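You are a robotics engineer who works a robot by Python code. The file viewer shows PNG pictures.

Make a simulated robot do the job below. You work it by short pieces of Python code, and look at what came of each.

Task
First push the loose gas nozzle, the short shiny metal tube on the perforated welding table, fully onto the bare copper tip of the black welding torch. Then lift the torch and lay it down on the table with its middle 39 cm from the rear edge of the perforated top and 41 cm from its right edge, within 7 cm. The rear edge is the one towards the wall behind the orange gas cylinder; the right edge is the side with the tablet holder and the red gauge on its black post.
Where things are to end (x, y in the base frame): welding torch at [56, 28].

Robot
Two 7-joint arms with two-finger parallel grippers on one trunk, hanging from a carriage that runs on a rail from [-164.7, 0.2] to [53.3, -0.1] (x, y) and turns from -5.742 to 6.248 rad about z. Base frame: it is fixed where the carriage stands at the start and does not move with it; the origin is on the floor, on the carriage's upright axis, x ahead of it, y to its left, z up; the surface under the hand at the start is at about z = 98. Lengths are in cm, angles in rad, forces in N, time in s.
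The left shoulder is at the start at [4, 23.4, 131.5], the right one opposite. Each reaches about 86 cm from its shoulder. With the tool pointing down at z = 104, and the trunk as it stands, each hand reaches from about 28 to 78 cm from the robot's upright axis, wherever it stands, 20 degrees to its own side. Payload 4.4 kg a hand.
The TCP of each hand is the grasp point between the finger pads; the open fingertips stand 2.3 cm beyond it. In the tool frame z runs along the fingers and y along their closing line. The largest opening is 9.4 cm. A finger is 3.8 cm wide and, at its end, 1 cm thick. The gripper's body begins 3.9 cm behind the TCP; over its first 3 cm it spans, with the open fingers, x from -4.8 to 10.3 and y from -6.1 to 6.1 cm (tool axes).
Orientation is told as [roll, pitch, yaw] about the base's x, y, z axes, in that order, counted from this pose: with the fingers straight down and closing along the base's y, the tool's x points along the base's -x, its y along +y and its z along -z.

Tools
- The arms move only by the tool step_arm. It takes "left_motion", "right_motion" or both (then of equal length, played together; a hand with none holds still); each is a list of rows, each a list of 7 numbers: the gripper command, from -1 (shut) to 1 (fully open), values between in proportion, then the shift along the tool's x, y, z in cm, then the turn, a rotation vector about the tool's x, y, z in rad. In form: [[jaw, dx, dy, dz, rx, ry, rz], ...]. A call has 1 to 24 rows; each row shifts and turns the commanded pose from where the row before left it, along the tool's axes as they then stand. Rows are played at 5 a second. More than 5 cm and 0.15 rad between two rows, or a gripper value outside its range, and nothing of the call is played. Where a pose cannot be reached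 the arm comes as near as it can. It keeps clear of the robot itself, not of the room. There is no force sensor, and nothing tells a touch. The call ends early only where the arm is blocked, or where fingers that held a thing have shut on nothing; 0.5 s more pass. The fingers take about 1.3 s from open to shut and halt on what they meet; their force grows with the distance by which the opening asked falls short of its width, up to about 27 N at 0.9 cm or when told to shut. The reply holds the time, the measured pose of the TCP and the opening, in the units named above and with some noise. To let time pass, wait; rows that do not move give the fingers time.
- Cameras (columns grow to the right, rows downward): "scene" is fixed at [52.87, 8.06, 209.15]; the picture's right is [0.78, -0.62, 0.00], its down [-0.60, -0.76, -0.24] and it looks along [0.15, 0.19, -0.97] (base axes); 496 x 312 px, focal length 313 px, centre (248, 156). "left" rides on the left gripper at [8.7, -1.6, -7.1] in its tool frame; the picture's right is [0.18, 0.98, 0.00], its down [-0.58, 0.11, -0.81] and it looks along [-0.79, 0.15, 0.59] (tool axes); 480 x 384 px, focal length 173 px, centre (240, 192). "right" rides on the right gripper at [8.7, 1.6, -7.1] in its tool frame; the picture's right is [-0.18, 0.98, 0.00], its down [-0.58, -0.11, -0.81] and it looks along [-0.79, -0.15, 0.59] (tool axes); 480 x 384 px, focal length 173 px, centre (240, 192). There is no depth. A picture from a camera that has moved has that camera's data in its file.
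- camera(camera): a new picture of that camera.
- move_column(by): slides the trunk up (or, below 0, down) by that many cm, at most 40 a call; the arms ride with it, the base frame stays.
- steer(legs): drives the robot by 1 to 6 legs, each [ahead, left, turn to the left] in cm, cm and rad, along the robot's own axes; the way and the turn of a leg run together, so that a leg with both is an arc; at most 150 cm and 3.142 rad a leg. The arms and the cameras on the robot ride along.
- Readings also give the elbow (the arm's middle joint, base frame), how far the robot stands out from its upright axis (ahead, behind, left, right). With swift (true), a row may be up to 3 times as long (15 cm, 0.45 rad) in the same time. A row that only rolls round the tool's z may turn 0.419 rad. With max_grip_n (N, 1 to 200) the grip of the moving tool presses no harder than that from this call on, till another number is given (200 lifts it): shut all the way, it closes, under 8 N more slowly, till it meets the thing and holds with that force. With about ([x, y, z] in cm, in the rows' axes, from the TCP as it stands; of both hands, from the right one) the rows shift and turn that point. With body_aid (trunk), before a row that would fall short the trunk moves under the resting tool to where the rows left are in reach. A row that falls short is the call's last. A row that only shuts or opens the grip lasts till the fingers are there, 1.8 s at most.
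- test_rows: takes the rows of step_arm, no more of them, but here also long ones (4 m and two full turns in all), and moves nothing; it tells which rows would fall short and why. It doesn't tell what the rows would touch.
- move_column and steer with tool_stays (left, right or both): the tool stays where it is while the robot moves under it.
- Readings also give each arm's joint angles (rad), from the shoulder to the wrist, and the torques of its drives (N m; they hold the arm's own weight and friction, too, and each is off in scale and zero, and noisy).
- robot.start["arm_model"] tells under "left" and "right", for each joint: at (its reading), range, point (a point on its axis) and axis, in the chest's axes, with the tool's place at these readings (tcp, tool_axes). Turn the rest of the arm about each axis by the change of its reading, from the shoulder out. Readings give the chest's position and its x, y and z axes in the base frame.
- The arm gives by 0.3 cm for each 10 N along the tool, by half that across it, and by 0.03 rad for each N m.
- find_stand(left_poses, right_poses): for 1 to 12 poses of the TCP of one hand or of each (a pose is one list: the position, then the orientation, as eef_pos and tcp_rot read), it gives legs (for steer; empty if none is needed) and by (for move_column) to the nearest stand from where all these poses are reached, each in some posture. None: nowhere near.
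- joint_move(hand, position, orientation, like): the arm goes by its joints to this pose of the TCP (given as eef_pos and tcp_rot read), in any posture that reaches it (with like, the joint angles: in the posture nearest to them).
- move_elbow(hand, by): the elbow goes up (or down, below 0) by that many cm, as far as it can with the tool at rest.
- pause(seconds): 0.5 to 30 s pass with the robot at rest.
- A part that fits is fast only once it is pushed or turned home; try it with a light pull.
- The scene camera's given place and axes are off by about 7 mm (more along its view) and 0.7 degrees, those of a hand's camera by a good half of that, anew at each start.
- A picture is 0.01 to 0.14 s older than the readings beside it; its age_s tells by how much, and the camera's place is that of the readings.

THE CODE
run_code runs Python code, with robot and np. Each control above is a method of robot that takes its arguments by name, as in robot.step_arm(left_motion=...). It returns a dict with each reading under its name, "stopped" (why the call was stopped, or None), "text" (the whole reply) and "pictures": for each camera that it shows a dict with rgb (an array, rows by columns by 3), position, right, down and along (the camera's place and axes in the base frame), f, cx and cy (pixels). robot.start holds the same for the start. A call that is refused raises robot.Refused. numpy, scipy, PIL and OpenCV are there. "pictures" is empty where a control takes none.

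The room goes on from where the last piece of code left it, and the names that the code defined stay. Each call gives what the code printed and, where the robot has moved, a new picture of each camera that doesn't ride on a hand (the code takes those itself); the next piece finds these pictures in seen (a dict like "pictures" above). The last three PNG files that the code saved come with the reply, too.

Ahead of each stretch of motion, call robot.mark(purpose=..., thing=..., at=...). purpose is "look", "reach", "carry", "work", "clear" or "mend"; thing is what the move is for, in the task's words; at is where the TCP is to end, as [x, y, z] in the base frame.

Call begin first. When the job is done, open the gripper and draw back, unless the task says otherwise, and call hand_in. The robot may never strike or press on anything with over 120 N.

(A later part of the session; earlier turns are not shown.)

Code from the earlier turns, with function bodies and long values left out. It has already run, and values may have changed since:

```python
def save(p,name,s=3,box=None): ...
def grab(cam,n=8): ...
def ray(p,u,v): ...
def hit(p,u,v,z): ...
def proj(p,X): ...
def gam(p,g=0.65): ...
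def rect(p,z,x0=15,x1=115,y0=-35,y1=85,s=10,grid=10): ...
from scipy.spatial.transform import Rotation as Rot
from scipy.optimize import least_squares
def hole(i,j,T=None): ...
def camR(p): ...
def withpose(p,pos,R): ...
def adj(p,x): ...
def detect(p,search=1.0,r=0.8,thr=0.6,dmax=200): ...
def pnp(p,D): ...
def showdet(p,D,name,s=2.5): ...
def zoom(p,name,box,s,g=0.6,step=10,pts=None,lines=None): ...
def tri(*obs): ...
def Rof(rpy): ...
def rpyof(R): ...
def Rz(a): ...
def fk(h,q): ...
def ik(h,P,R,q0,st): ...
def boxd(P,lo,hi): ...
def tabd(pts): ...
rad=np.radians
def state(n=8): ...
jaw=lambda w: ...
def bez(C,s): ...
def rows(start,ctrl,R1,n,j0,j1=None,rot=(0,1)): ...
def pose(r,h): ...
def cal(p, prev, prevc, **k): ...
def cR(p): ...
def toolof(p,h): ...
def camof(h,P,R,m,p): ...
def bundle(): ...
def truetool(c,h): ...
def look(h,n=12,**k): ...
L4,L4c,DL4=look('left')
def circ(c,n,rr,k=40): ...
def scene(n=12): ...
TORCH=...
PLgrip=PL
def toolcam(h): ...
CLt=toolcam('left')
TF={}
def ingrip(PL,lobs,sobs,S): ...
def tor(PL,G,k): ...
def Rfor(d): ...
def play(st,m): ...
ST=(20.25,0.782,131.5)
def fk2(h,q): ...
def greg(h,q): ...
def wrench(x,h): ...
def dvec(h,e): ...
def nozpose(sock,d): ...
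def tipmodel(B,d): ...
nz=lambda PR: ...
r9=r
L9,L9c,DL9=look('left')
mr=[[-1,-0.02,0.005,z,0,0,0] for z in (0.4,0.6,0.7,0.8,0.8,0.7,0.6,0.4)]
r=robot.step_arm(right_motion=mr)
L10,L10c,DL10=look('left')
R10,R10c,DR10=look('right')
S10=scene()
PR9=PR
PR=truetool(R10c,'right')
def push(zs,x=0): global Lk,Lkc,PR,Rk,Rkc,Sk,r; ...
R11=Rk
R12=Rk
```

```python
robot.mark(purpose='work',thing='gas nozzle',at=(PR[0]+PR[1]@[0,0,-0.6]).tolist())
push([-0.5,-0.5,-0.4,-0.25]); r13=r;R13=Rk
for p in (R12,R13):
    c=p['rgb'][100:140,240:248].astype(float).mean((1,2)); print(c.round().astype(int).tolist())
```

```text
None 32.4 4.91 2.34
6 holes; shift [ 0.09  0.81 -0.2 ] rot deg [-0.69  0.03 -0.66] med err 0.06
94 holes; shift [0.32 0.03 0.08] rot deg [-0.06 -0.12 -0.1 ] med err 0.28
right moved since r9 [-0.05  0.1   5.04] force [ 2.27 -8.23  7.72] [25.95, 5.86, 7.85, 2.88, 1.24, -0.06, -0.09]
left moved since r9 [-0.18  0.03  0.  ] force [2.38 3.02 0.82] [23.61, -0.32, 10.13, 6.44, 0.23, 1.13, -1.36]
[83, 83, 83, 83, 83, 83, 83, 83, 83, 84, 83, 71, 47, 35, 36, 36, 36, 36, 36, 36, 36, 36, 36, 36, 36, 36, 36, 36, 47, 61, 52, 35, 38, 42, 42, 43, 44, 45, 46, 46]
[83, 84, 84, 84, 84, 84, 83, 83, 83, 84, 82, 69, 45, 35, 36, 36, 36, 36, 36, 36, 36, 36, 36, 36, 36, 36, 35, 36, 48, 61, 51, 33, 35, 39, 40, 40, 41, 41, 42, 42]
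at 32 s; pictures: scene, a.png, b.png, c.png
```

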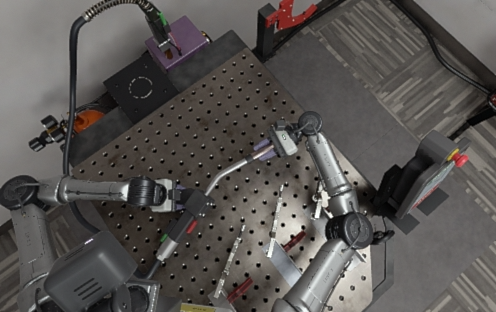

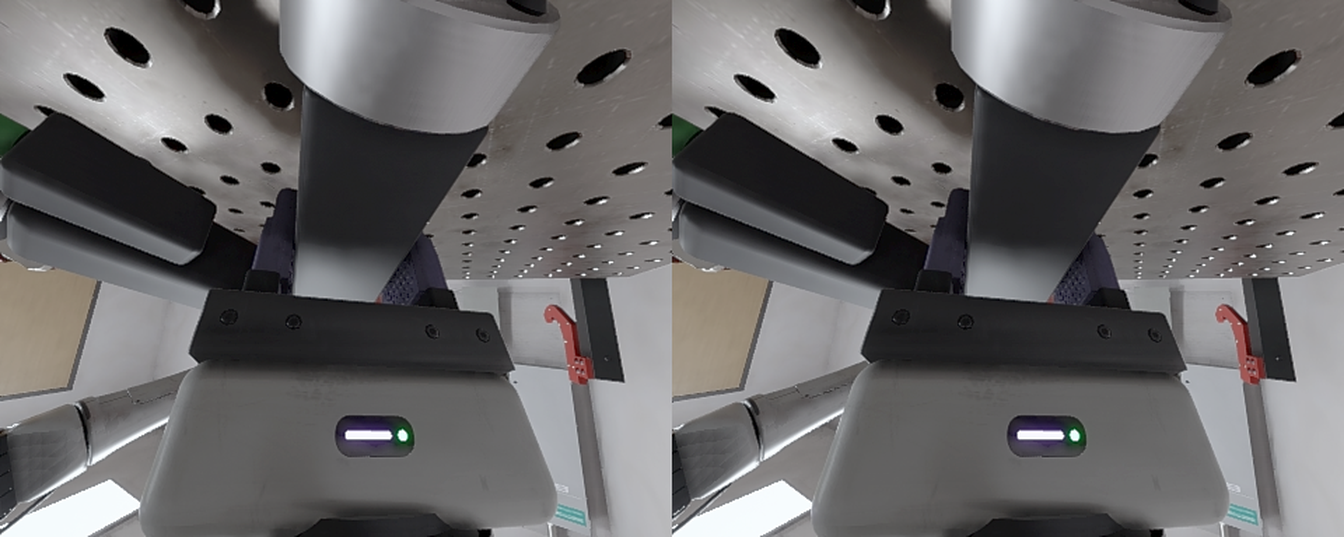

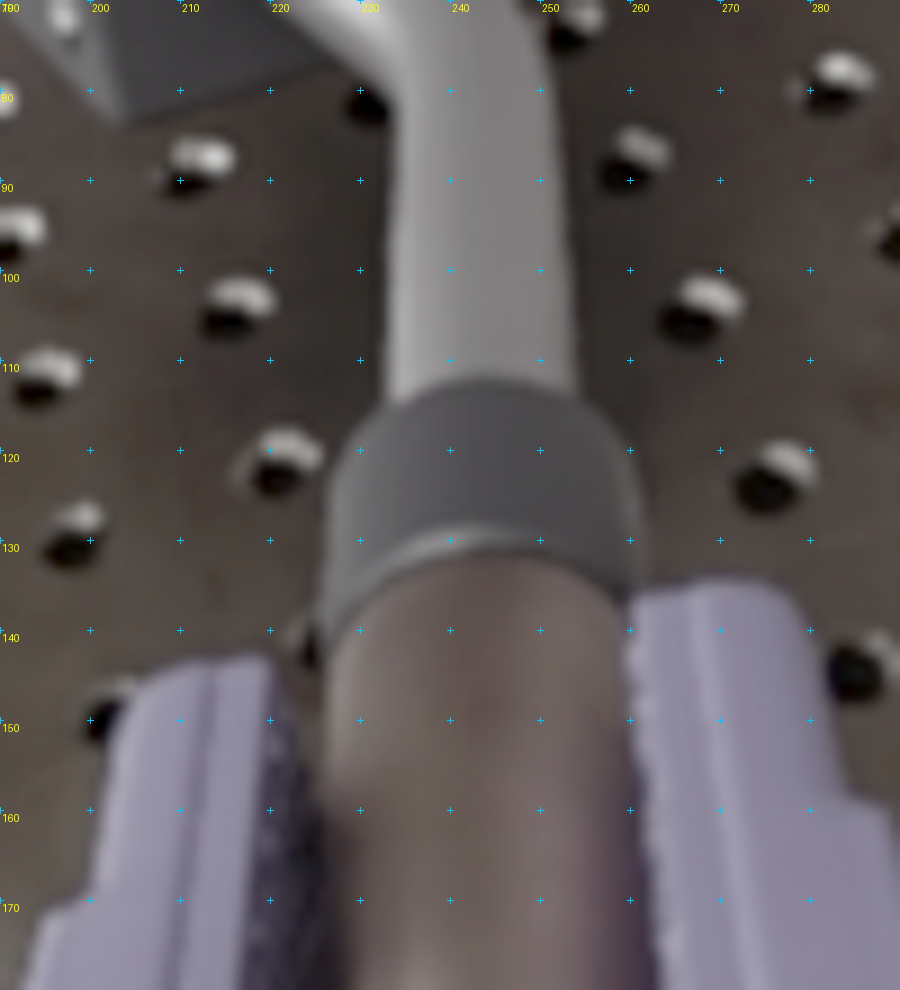

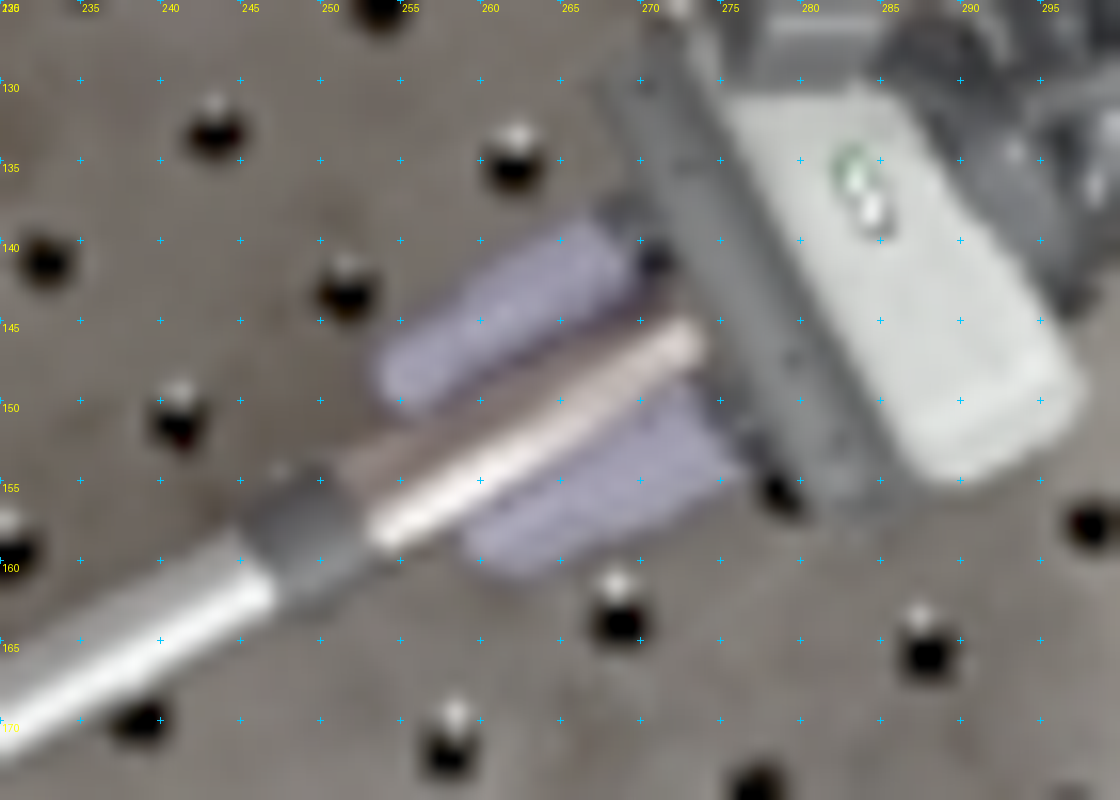

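```python
WR=(np.array([75,19,135.]),Rof([0,rad(50),rad(-22)]))
mr=[[jaw(6.5),0,0,0,0,0,0]]+rows(PR,[PR[0]+PR[1]@[1.5,0,-7.5],(78.5,23.5,128),WR[0]],WR[1],13,jaw(6.5),1,rot=(0.15,1))
q=np.array(r['right_joint angles']); tipw=PR[0]+PR[1]@[0,0,-3.3]; ok=True
for b in play(PR,mr):
    q,e,pts=ik('right',b[0],b[1],q,ST); print(b[1].T@(tipw-b[0]),q,tabd(pts).round(1)); ok&=tabd(pts)>6
t=robot.test_rows(right_motion=mr)['text'];print(t)
if ok and 'every row' in t:
    robot.mark(purpose='clear',thing='gas nozzle',at=WR[0].tolist())
    r=robot.step_arm(right_motion=mr); print(r['text']); r14=r
    L14,L14c,_=look('left');R14,R14c,D=look('right');S14=scene()
    showdet(R14,D,'a.png',2.5); save(gam(L14),'b.png',2); zoom(S14,'c.png',(130,110,330,290),5,step=20)
```

```text
[-0.   0.  -3.3] [ 1.14  0.66 -1.11  1.23 -0.66  1.68 -1.53] 10.9
[-0.18  0.   -2.54] [ 1.15  0.66 -1.11  1.21 -0.66  1.7  -1.54] 10.7
[-0.57  0.01 -1.39] [ 1.17  0.66 -1.1   1.18 -0.65  1.73 -1.54] 10.4
[-1.26  0.06 -0.02] [ 1.19  0.67 -1.1   1.16 -0.66  1.75 -1.53] 9.9
[-2.23  0.15  1.46] [ 1.22  0.68 -1.1   1.15 -0.67  1.76 -1.51] 9.4
[-3.46  0.3   2.97] [ 1.26  0.69 -1.1   1.15 -0.68  1.77 -1.49] 8.8
[-4.9   0.57  4.47] [ 1.3   0.71 -1.1   1.17 -0.7   1.77 -1.45] 8.3
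[-6.45  1.    5.96] [ 1.34  0.73 -1.1   1.21 -0.72  1.76 -1.4 ] 7.8
[-8.02  1.59  7.43] [ 1.38  0.76 -1.1   1.25 -0.73  1.75 -1.35] 7.5
[-9.49  2.33  8.87] [ 1.42  0.78 -1.1   1.3  -0.75  1.74 -1.29] 7.3
[-10.76   3.18  10.22] [ 1.46  0.81 -1.1   1.35 -0.76  1.74 -1.24] 7.2
[-11.77   4.04  11.42] [ 1.49  0.83 -1.1   1.4  -0.77  1.73 -1.19] 7.3
[-12.49   4.79  12.38] [ 1.51  0.85 -1.1   1.44 -0.78  1.73 -1.15] 7.4
[-12.92   5.3   12.99] [ 1.53  0.86 -1.09  1.46 -0.78  1.73 -1.13] 7.5
every row is in reach
time_s: 36.2
left_eef_pos: [41.22, 31.92, 106.7]
left_tcp_rot: [0.004, -0.411, -0.644]
left_gripper_width: 4.91
left_joint angles: [1.201, 0.747, -1.484, 2.276, 1.215, -1.21, 0.093]
left_joint torques: [25.43, -0.13, 11.56, 5.26, -0.21, 1.25, -1.29]
left_elbow: [9.61, 55.09, 121.02]
right_eef_pos: [75.09, 18.68, 134.98]
right_tcp_rot: [0.004, 0.879, -0.376]
right_gripper_width: 9.42
right_joint angles: [1.527, 0.86, -1.091, 1.456, -0.78, 1.73, -1.134]
right_joint torques: [21.56, 2.36, 7.02, 2.29, 0.93, -0.21, -0.07]
right_elbow: [77.29, -14.18, 131.89]
right joints allow a turn about the tool's z of: [4.712, -2.094]
trunk travel left (down, up): [-45.2, 31.8]
robot x, y, heading: [20.52, 0.18, 0.784]
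stands out: [63.4, 9.4, 53.4, 58.0]
chest position: [20.09, 0.02, 131.63]
chest axes: [[0.7096, 0.7046, -0.0012], [-0.7046, 0.7096, -0.0002], [0.0007, 0.001, 1.0]]
88 holes; shift [ 0.3  -0.17  0.16] rot deg [ 0.04 -0.15 -0.17] med err 0.19
at 36 s; pictures: scene, a.png, b.png, c.png
```

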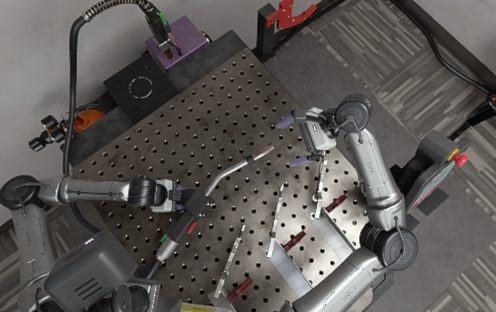

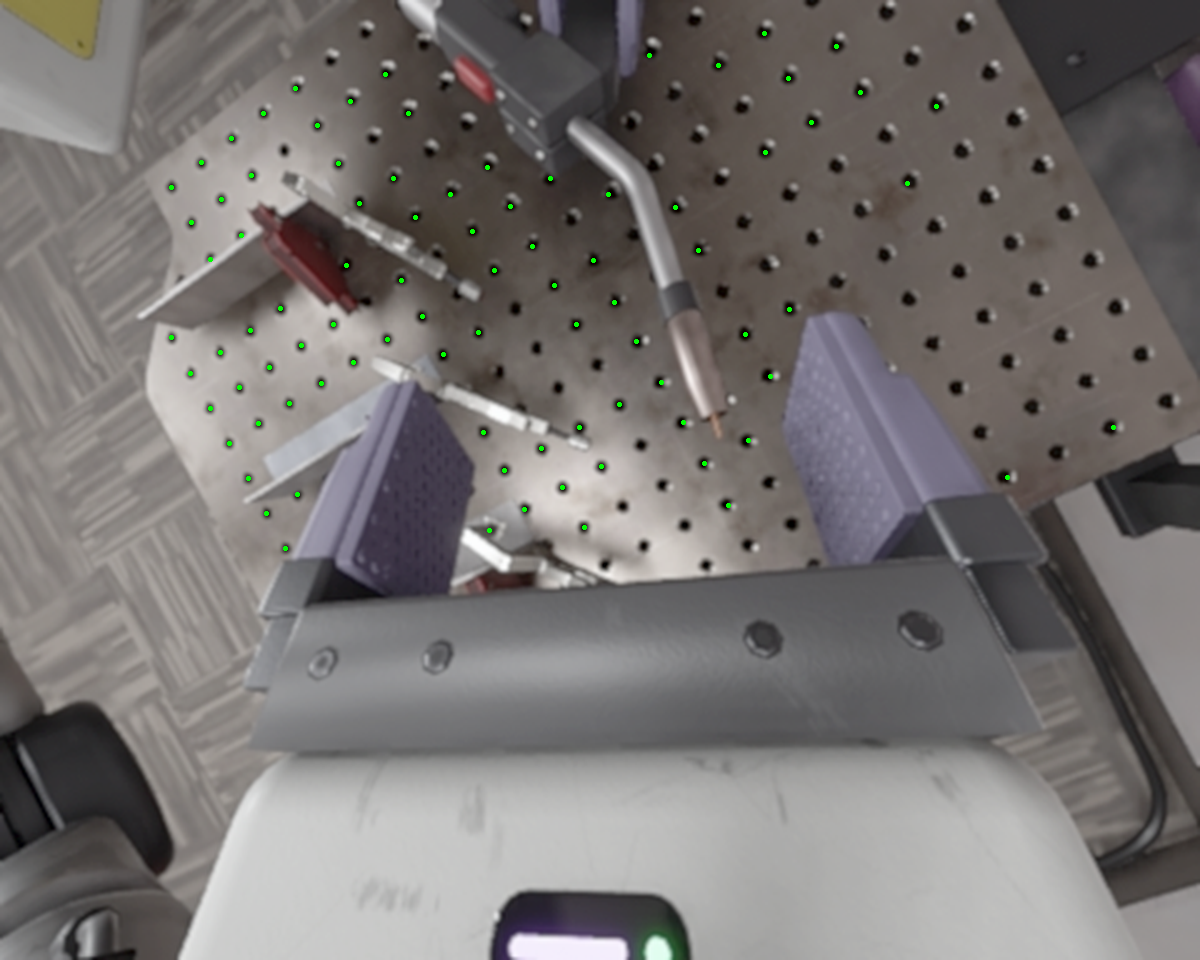

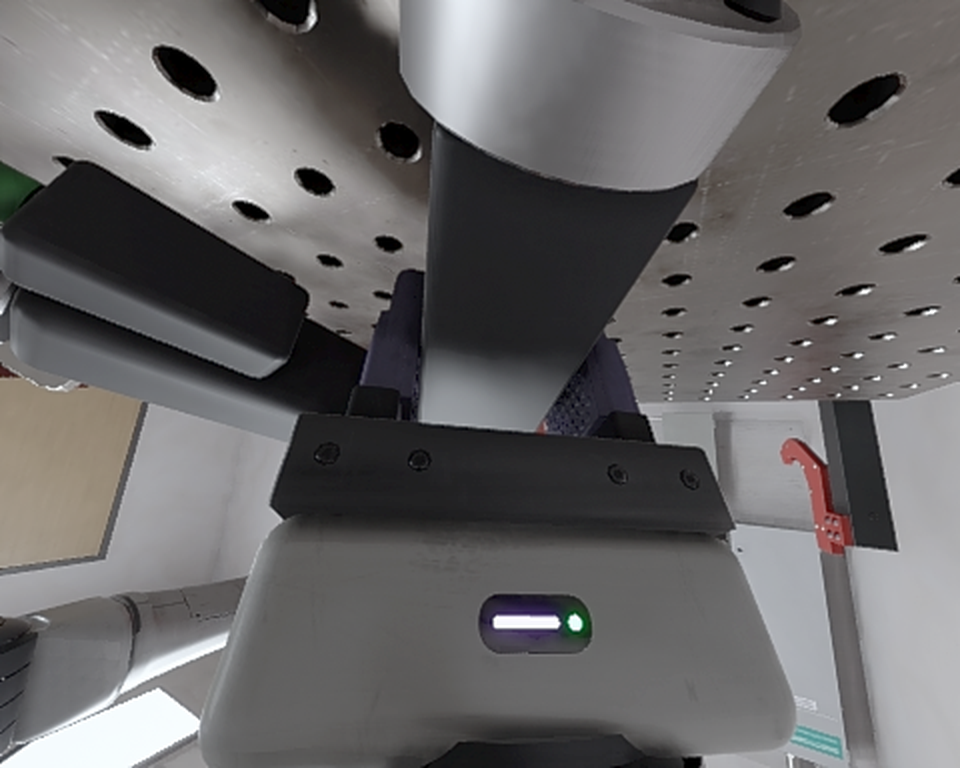

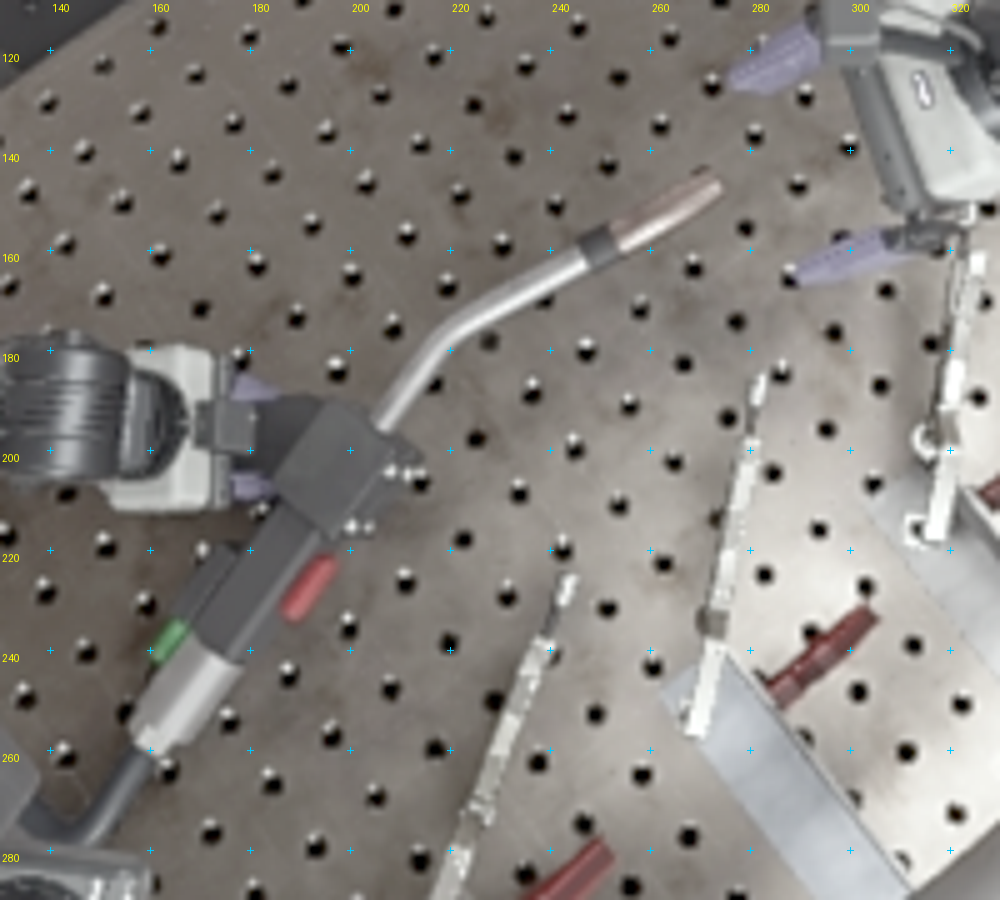

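```python
def ingrip2(PL,lobs,wobs):
    def f(x):
        T=lambda v:Rot.from_rotvec(x[3:]).apply(v)+x[:3]
        return np.concatenate([(proj(CLt,T(TF[k]))-np.array(uv))/2 for k,uv in lobs.items()]+[(proj(c,PL[0]+PL[1]@T(TORCH[k]))-uv)/0.7 for c,o in wobs for k,uv in o.items()]+[x[:3]/0.5])
    s=least_squares(f,np.zeros(6),loss='soft_l1'); print('shift',s.x[:3],'turn',np.degrees(s.x[3:]),'res',np.abs(s.fun).max().round(1)); return s.x
PL=pose(r,'left')
G=ingrip2(PL,dict(bA=(218,62.5),bB=(348,91),s1=(43,80.5),s2=(154,145.5),s3=(129.5,188.5)),[(S14,dict(brass1=(252.5,157.7),seat1=(246.2,161.1),neck0=(206.5,194),rear=(161.3,258.5))),(R14c,dict(brass1=(273.3,126.5),seat1=(269.8,115.5),neck0=(229.5,51)))])
for k in TORCH: print(k,tor(PL,G,k))
RG=Rot.from_rotvec(G[3:]).as_matrix()
def placepose(G,turn,mid,dz):
    Rt=Rz(rad(turn))@PLgrip[1]; R=Rt@Rot.from_rotvec(G[3:]).as_matrix().T
    return np.array([mid[0],mid[1],100.25+dz])-Rt@TORCH['mid']-R@G[:3],R
WL=placepose(G,-40,(55.2,27.0),3.0); print(WL[0],np.degrees(rpyof(WL[1])))
ml=rows(PL,[(42.5,32,115),(48.5,32.4,116),WL[0]],WL[1],20,-1,rot=(0,0.75))
ok=True
for a in play(PL,ml):
    t=tor(a,G,'tip'); ok&=t[2]<123
print(ok,[ (tor(a,G,'tip'),tor(a,G,'flange')[2].round(1)) for a in play(PL,ml)[3::4]])
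t=robot.test_rows(left_motion=ml)['text'];print(t)
if ok and 'every row' in t and abs(np.degrees(G[4])-7)<3:
    robot.mark(purpose='carry',thing='welding torch',at=(WL[0]-[0,0,3]).tolist())
    r=robot.step_arm(left_motion=ml); print(r['text']); r15=r; print(wrench(r,'left'))
    L15,L15c,_=look('left');R15,R15c,D=look('right');S15=scene(); PL=pose(r,'left')
    zoom(R15c,'a.png',(150,0,350,220),5,step=20,pts=[tor(PL,G,k) for k in TORCH]); save(gam(L15),'b.png',2); zoom(S15,'c.png',(60,110,320,290),5,step=20,pts=[tor(PL,G,k) for k in TORCH])
```

```text
shift [ 0.07 -0.13 -0.06] turn [-2.47  4.23 -1.86] res 3.1
tip [ 74.89  23.87 118.37]
brass0 [ 71.93  24.6  117.32]
brass1 [ 68.68  25.29 116.18]
seat1 [ 66.41  25.98 115.35]
bend [ 57.67  27.85 112.28]
neck0 [ 50.33  26.44 110.21]
mid [ 46.38  25.54 109.11]
rear [ 26.63  19.96 103.83]
flange [ 34.29  36.62 103.44]
kink [ 18.24  17.58 101.65]
[ 48.76  32.62 103.52] [ -2.72  -4.11 -27.29]
True [(array([ 76.54,  24.69, 118.89]), np.float64(106.9)), (array([ 79.72,  26.35, 117.77]), np.float64(110.9)), (array([ 82.96,  28.21, 113.43]), np.float64(111.4)), (array([ 84.76,  29.14, 107.52]), np.float64(107.5)), (array([ 85.14,  29.23, 103.25]), np.float64(103.2))]
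every row is in reach
time_s: 40.6
left_eef_pos: [49.04, 32.42, 103.61]
left_tcp_rot: [-0.037, -0.08, -0.48]
left_gripper_width: 4.88
left_joint angles: [1.286, 0.433, -1.576, 1.916, 1.304, -1.456, 0.223]
left_joint torques: [29.41, -1.77, 12.28, 4.6, 0.41, 0.26, -1.55]
left_elbow: [21.57, 52.53, 121.66]
right_eef_pos: [75.14, 18.7, 134.93]
right_tcp_rot: [0.005, 0.88, -0.376]
right_gripper_width: 9.42
right_joint angles: [1.527, 0.86, -1.091, 1.454, -0.78, 1.73, -1.136]
right_joint torques: [22.06, 2.41, 7.03, 2.32, 0.85, -0.24, -0.01]
right_elbow: [77.29, -14.18, 131.89]
left joints allow a turn about the tool's z of: [3.142, -2.967]
trunk travel left (down, up): [-45.2, 31.8]
robot x, y, heading: [20.52, 0.18, 0.784]
stands out: [63.4, 9.4, 42.2, 58.0]
chest position: [20.09, 0.03, 131.64]
chest axes: [[0.7096, 0.7046, -0.0011], [-0.7046, 0.7096, -0.0002], [0.0006, 0.0009, 1.0]]
(array([ -3.78,  -1.11, -15.35]), array([ 0.47, -0.84,  1.64]))
15 holes; shift [-0.08  0.24 -0.14] rot deg [-0.04  0.06 -0.22] med err 0.13
112 holes; shift [ 0.42 -0.01 -0.  ] rot deg [-0.01  0.06 -0.17] med err 0.2
at 41 s; pictures: scene, a.png, b.png, c.png
```

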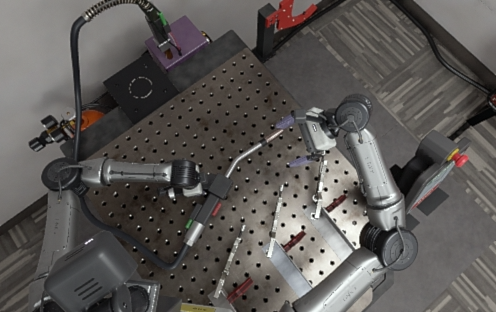

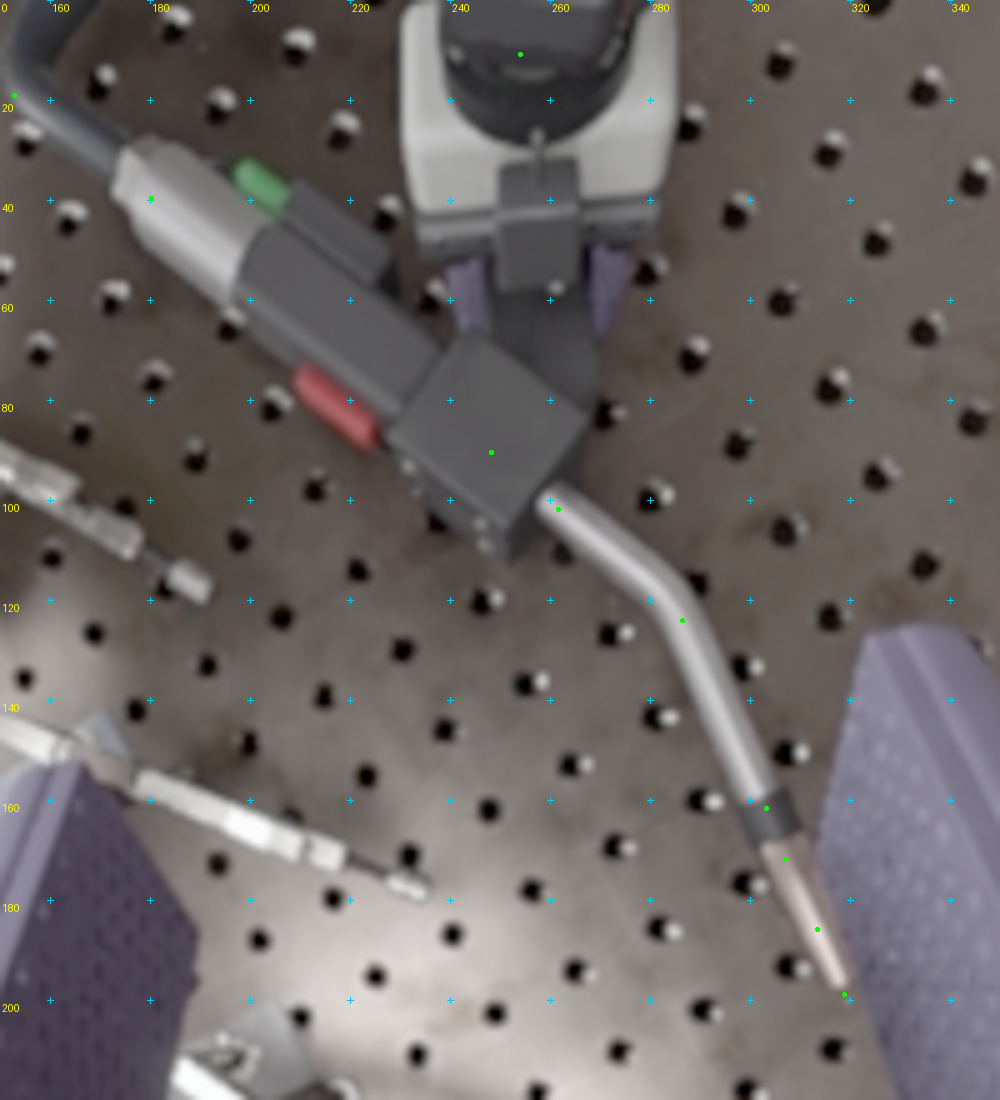

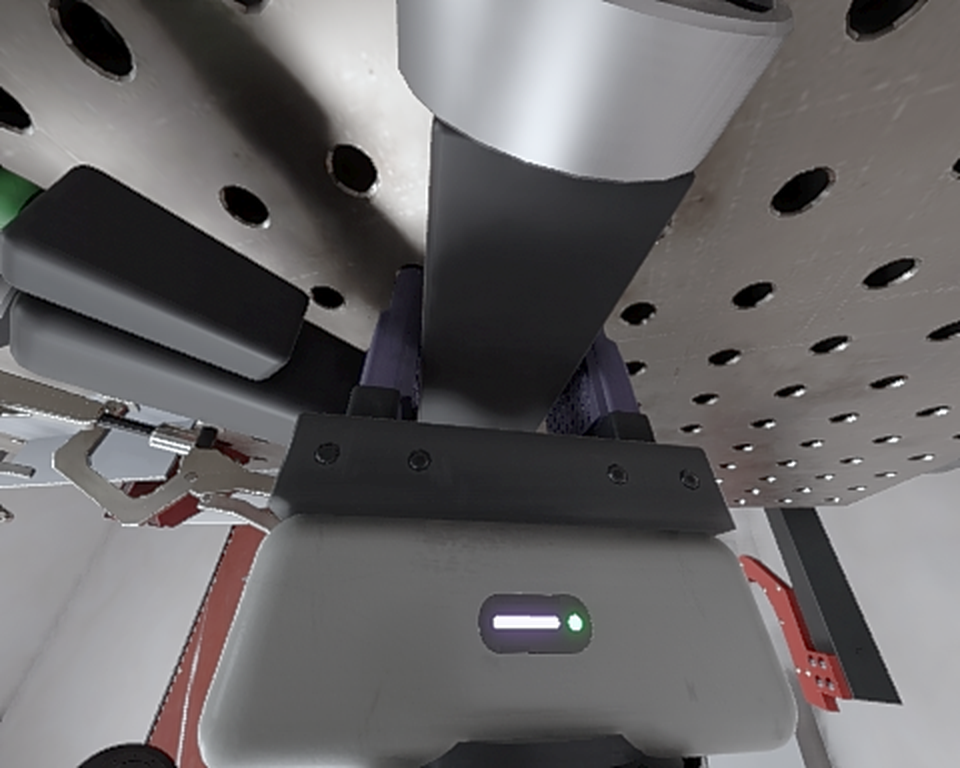

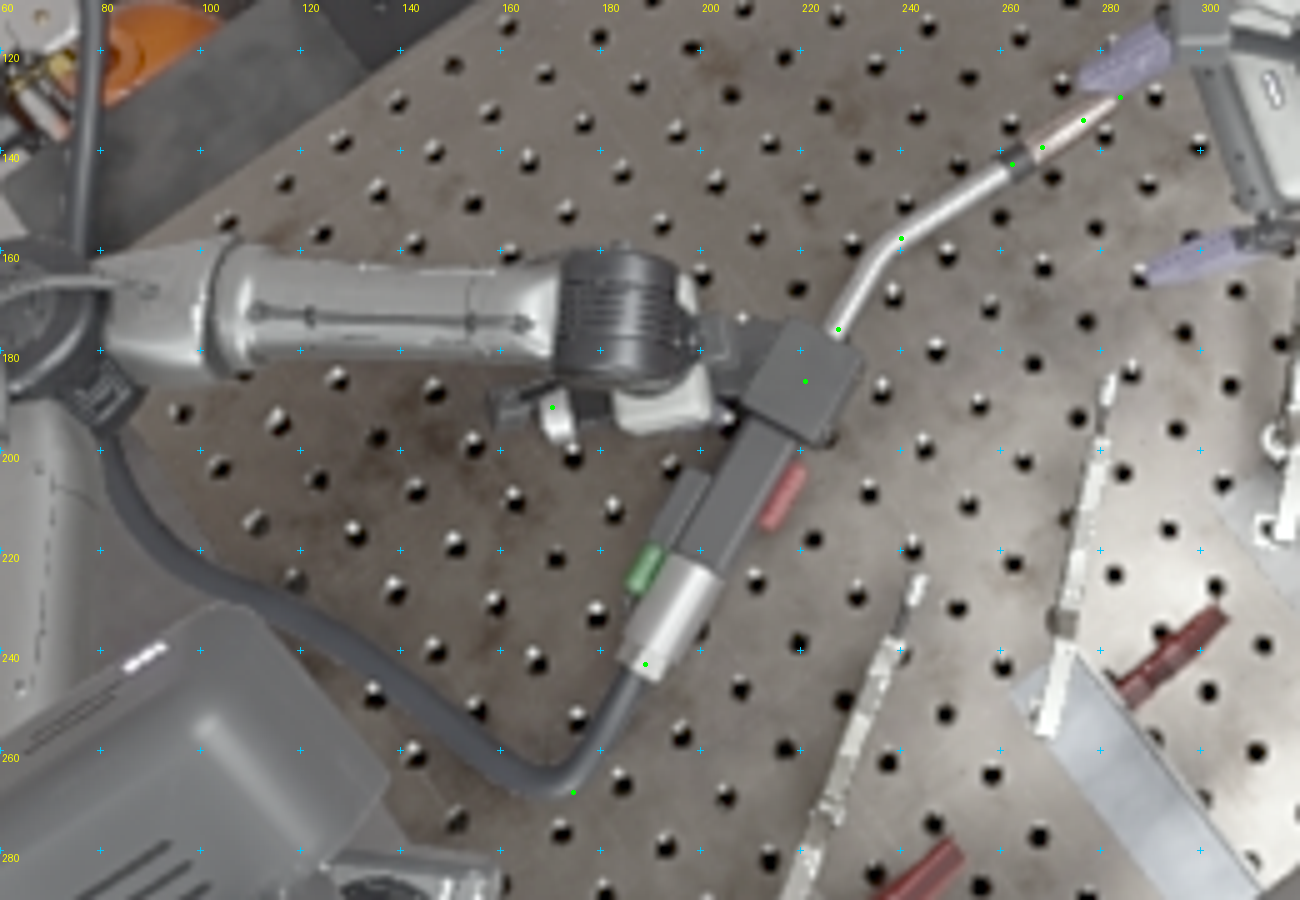

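```python
PL=truetool(L15c,'left')
G=ingrip2(PL,dict(bA=(218,59),bB=(346.5,87.5),s1=(44,83),s2=(154,147),s3=(129.5,189.5)),[(S15,dict(brass1=(266.8,140),seat1=(261.3,143.3),neck0=(227,177),rear=(187.5,244.5))),(R15c,dict(brass1=(306.5,170),seat1=(303,161.5),neck0=(260,99.5),rear=(176.5,36.5)))])
for k in ('tip','mid','rear','flange'): print(k,tor(PL,G,k))
WL=placepose(G,-32,(55.4,26.9),-0.45); print(PL[0],np.degrees(rpyof(PL[1])),WL[0],np.degrees(rpyof(WL[1])))
ml=rows(PL,[WL[0]+[0,0,1.6],WL[0]+[0,0,0.6],WL[0]],WL[1],11,-1,rot=(0,0.6))
robot.mark(purpose='carry',thing='welding torch',at=WL[0].tolist())
r=robot.step_arm(left_motion=ml); print(r['text']); r16=r; print(wrench(r,'left'))
L16,L16c,_=look('left');R16,R16c,D=look('right');S16=scene(); PL=truetool(L16c,'left'); print(PL[0])
zoom(R16c,'a.png',(150,0,350,220),5,step=20,pts=[tor(PL,G,k) for k in TORCH]); save(np.hstack([gam(L4),gam(L16)]),'b.png',1.5); rect(S16,100.25,5,105,-5,75,11).save('c.png')
```

```text
shift [ 0.13 -0.14  0.16] turn [-0.22  4.94 -2.19] res 4.4
tip [ 85.33  29.14 102.5 ]
mid [ 55.39  26.97 103.13]
rear [ 35.87  18.74 103.71]
flange [ 40.82  36.39 103.17]
[ 49.02  32.61 103.6 ] [ -2.25  -4.48 -27.65] [ 48.29  31.58 100.3 ] [ -0.44  -4.78 -19.69]
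time_s: 42.9
left_eef_pos: [48.15, 31.63, 101.13]
left_tcp_rot: [-0.025, -0.1, -0.391]
left_gripper_width: 4.87
left_joint angles: [1.243, 0.44, -1.607, 1.943, 1.218, -1.414, 0.346]
left_joint torques: [21.35, -4.61, 8.91, 3.96, 0.22, 0.79, 0.93]
left_elbow: [21.04, 52.05, 120.05]
right_eef_pos: [74.98, 18.96, 135.0]
right_tcp_rot: [0.008, 0.879, -0.373]
right_gripper_width: 9.42
right_joint angles: [1.527, 0.86, -1.091, 1.454, -0.778, 1.731, -1.136]
right_joint torques: [21.49, 2.43, 6.92, 2.28, 0.83, -0.24, -0.01]
right_elbow: [77.29, -14.18, 131.89]
left joints allow a turn about the tool's z of: [3.491, -2.967]
trunk travel left (down, up): [-45.2, 31.8]
robot x, y, heading: [20.52, 0.18, 0.784]
stands out: [63.5, 9.4, 42.7, 57.9]
chest position: [20.19, 0.02, 131.54]
chest axes: [[0.7095, 0.7047, -0.0002], [-0.7047, 0.7095, 0.0009], [0.0008, -0.0005, 1.0]]
(array([-8.31, 11.51, -2.57]), array([-1.27, -0.97, -0.98]))
17 holes; shift [-0.06  0.21 -0.08] rot deg [-0.01 -0.09 -0.16] med err 0.25
85 holes; shift [ 0.48 -0.21  0.16] rot deg [ 0.14  0.02 -0.11] med err 0.2
[ 48.22  31.83 101.06]
at 43 s; pictures: scene, a.png, b.png, c.png
```

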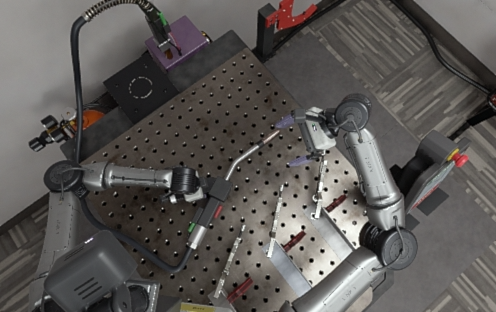

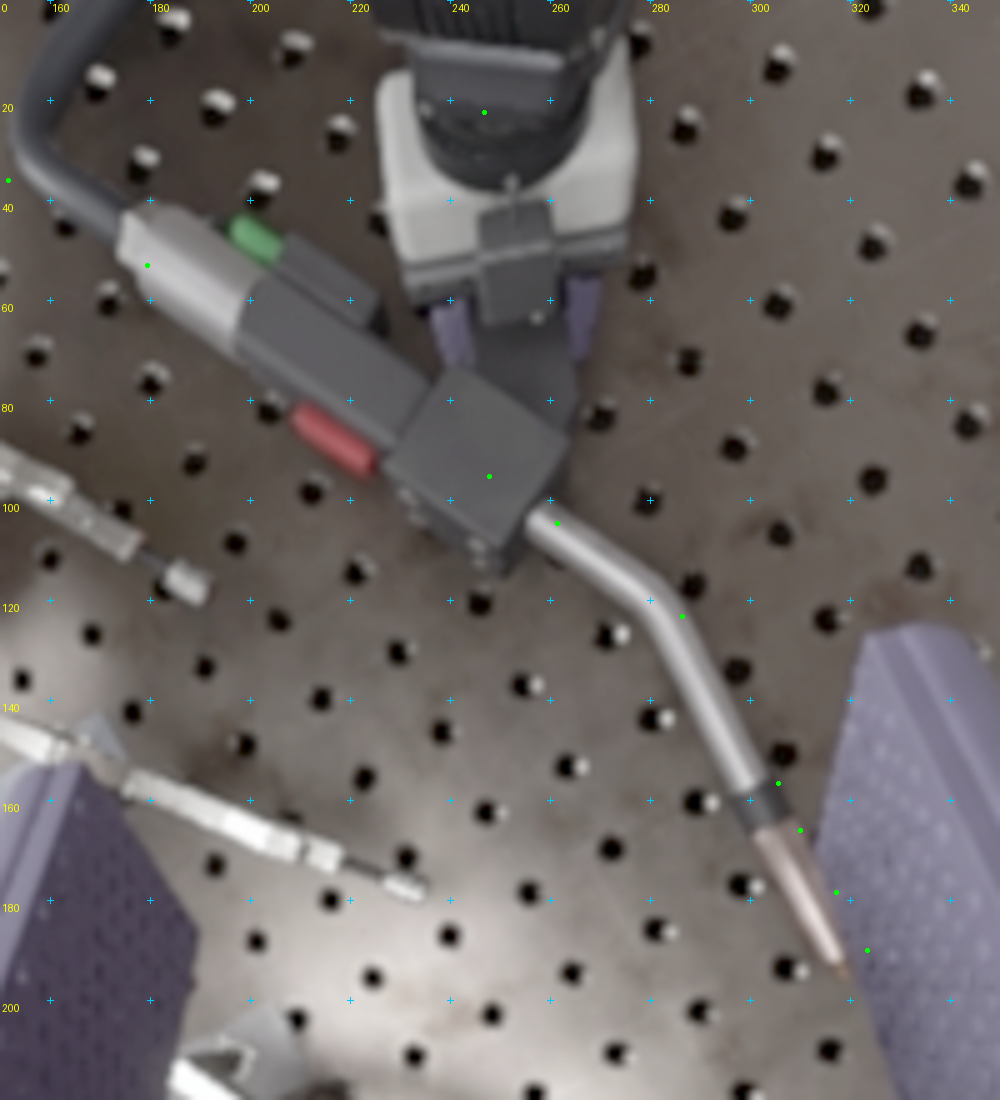

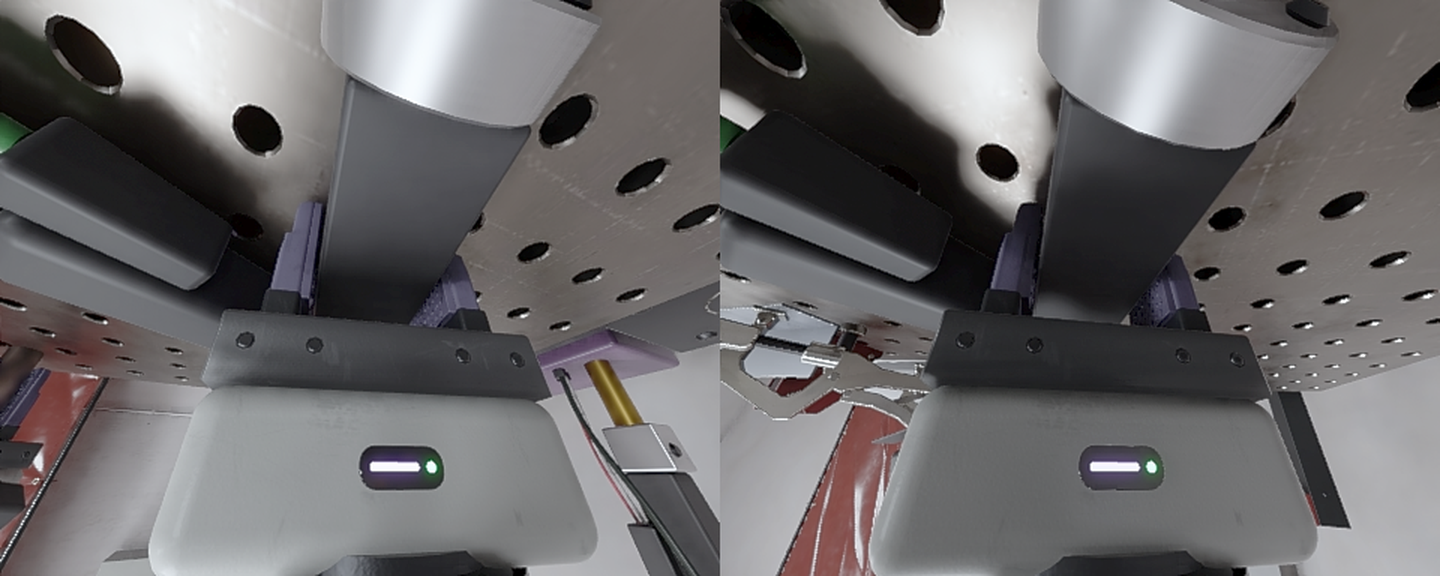

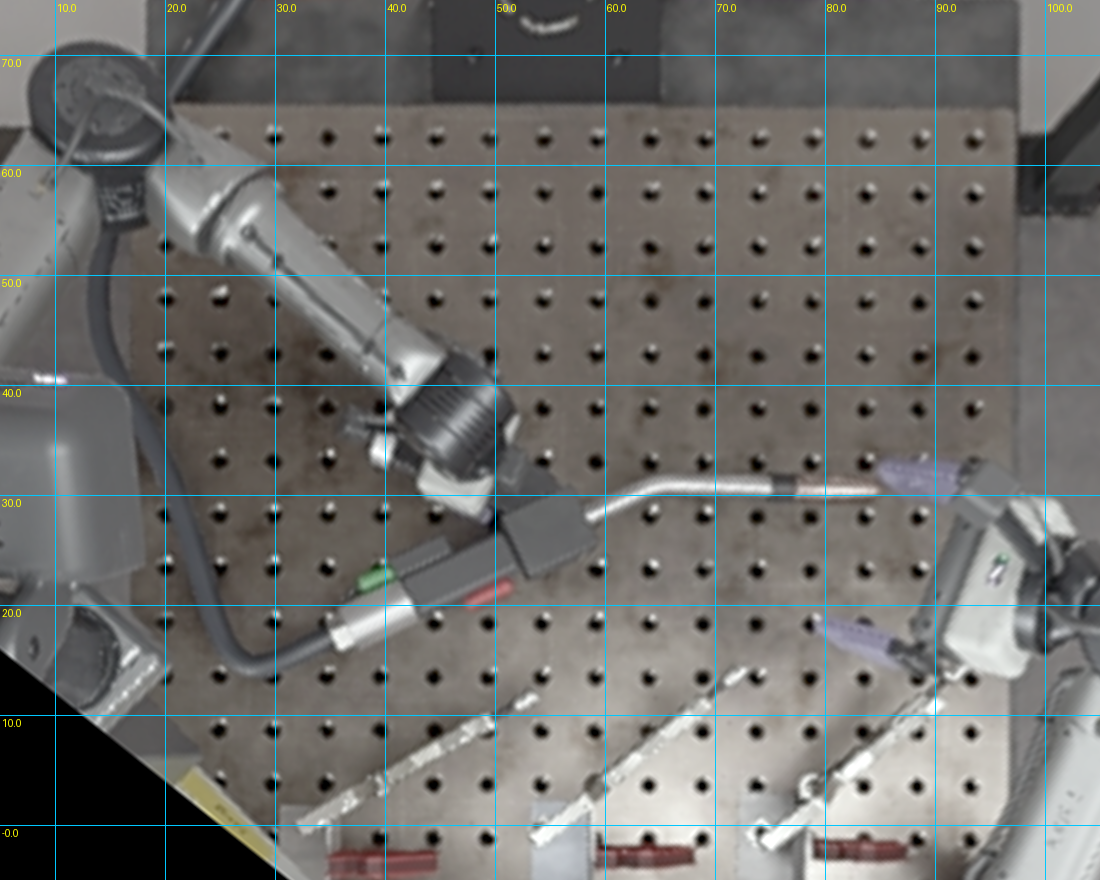

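```python
E=np.array([43,41,123.])
ml=[[jaw(5.3),0,0,0,0,0,0],[jaw(6.4),0,0,0,0,0,0]]+rows(PL,[PL[0]+[0,0,10],PL[0]+[-0.5,0.5,16],E],Rof([0,0,rad(-20)]),12,jaw(6.4),rot=(0.3,1))
for i,w in enumerate(ml[7:]): w[0]=jaw(min(9.4,6.4+0.6*(i+1)))
t=robot.test_rows(left_motion=ml)['text'];print(t)
if 'every row' in t:
    robot.mark(purpose='clear',thing='welding torch',at=E.tolist())
    r=robot.step_arm(left_motion=ml); print(r['text']); r17=r
    L17,L17c,_=look('left');R17,R17c,D=look('right');S17=scene()
    zoom(R17c,'a.png',(130,0,350,220),5,step=20); save(gam(L17),'b.png',2.3); rect(S17,100.25,5,105,-15,75,11).save('c.png')
```

```text
every row is in reach
time_s: 47.4
left_eef_pos: [42.99, 40.32, 122.32]
left_tcp_rot: [-0.001, 0.006, -0.329]
left_gripper_width: 9.42
left_joint angles: [1.578, 0.644, -1.372, 2.019, 1.67, -1.758, 0.276]
left_joint torques: [21.14, 0.99, 7.0, -0.01, -0.01, 0.01, 0.01]
left_elbow: [14.88, 56.18, 132.56]
right_eef_pos: [75.11, 18.76, 135.21]
right_tcp_rot: [0.007, 0.881, -0.374]
right_gripper_width: 9.42
right_joint angles: [1.527, 0.86, -1.091, 1.454, -0.78, 1.731, -1.136]
right_joint torques: [22.21, 2.0, 7.1, 2.52, 0.86, -0.23, -0.04]
right_elbow: [77.29, -14.18, 131.89]
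left joints allow a turn about the tool's z of: [3.142, -2.793]
trunk travel left (down, up): [-45.2, 31.8]
robot x, y, heading: [20.52, 0.18, 0.784]
stands out: [63.5, 9.4, 50.5, 58.0]
chest position: [20.25, -0.13, 131.46]
chest axes: [[0.7096, 0.7046, 0.0], [-0.7046, 0.7096, 0.0], [0.0, 0.0, 1.0]]
90 holes; shift [ 0.05  0.29 -0.1 ] rot deg [-0.01 -0.18 -0.03] med err 0.17
110 holes; shift [0.38 0.   0.11] rot deg [-0.08 -0.03 -0.12] med err 0.19
at 47 s; pictures: scene, a.png, b.png, c.png
```

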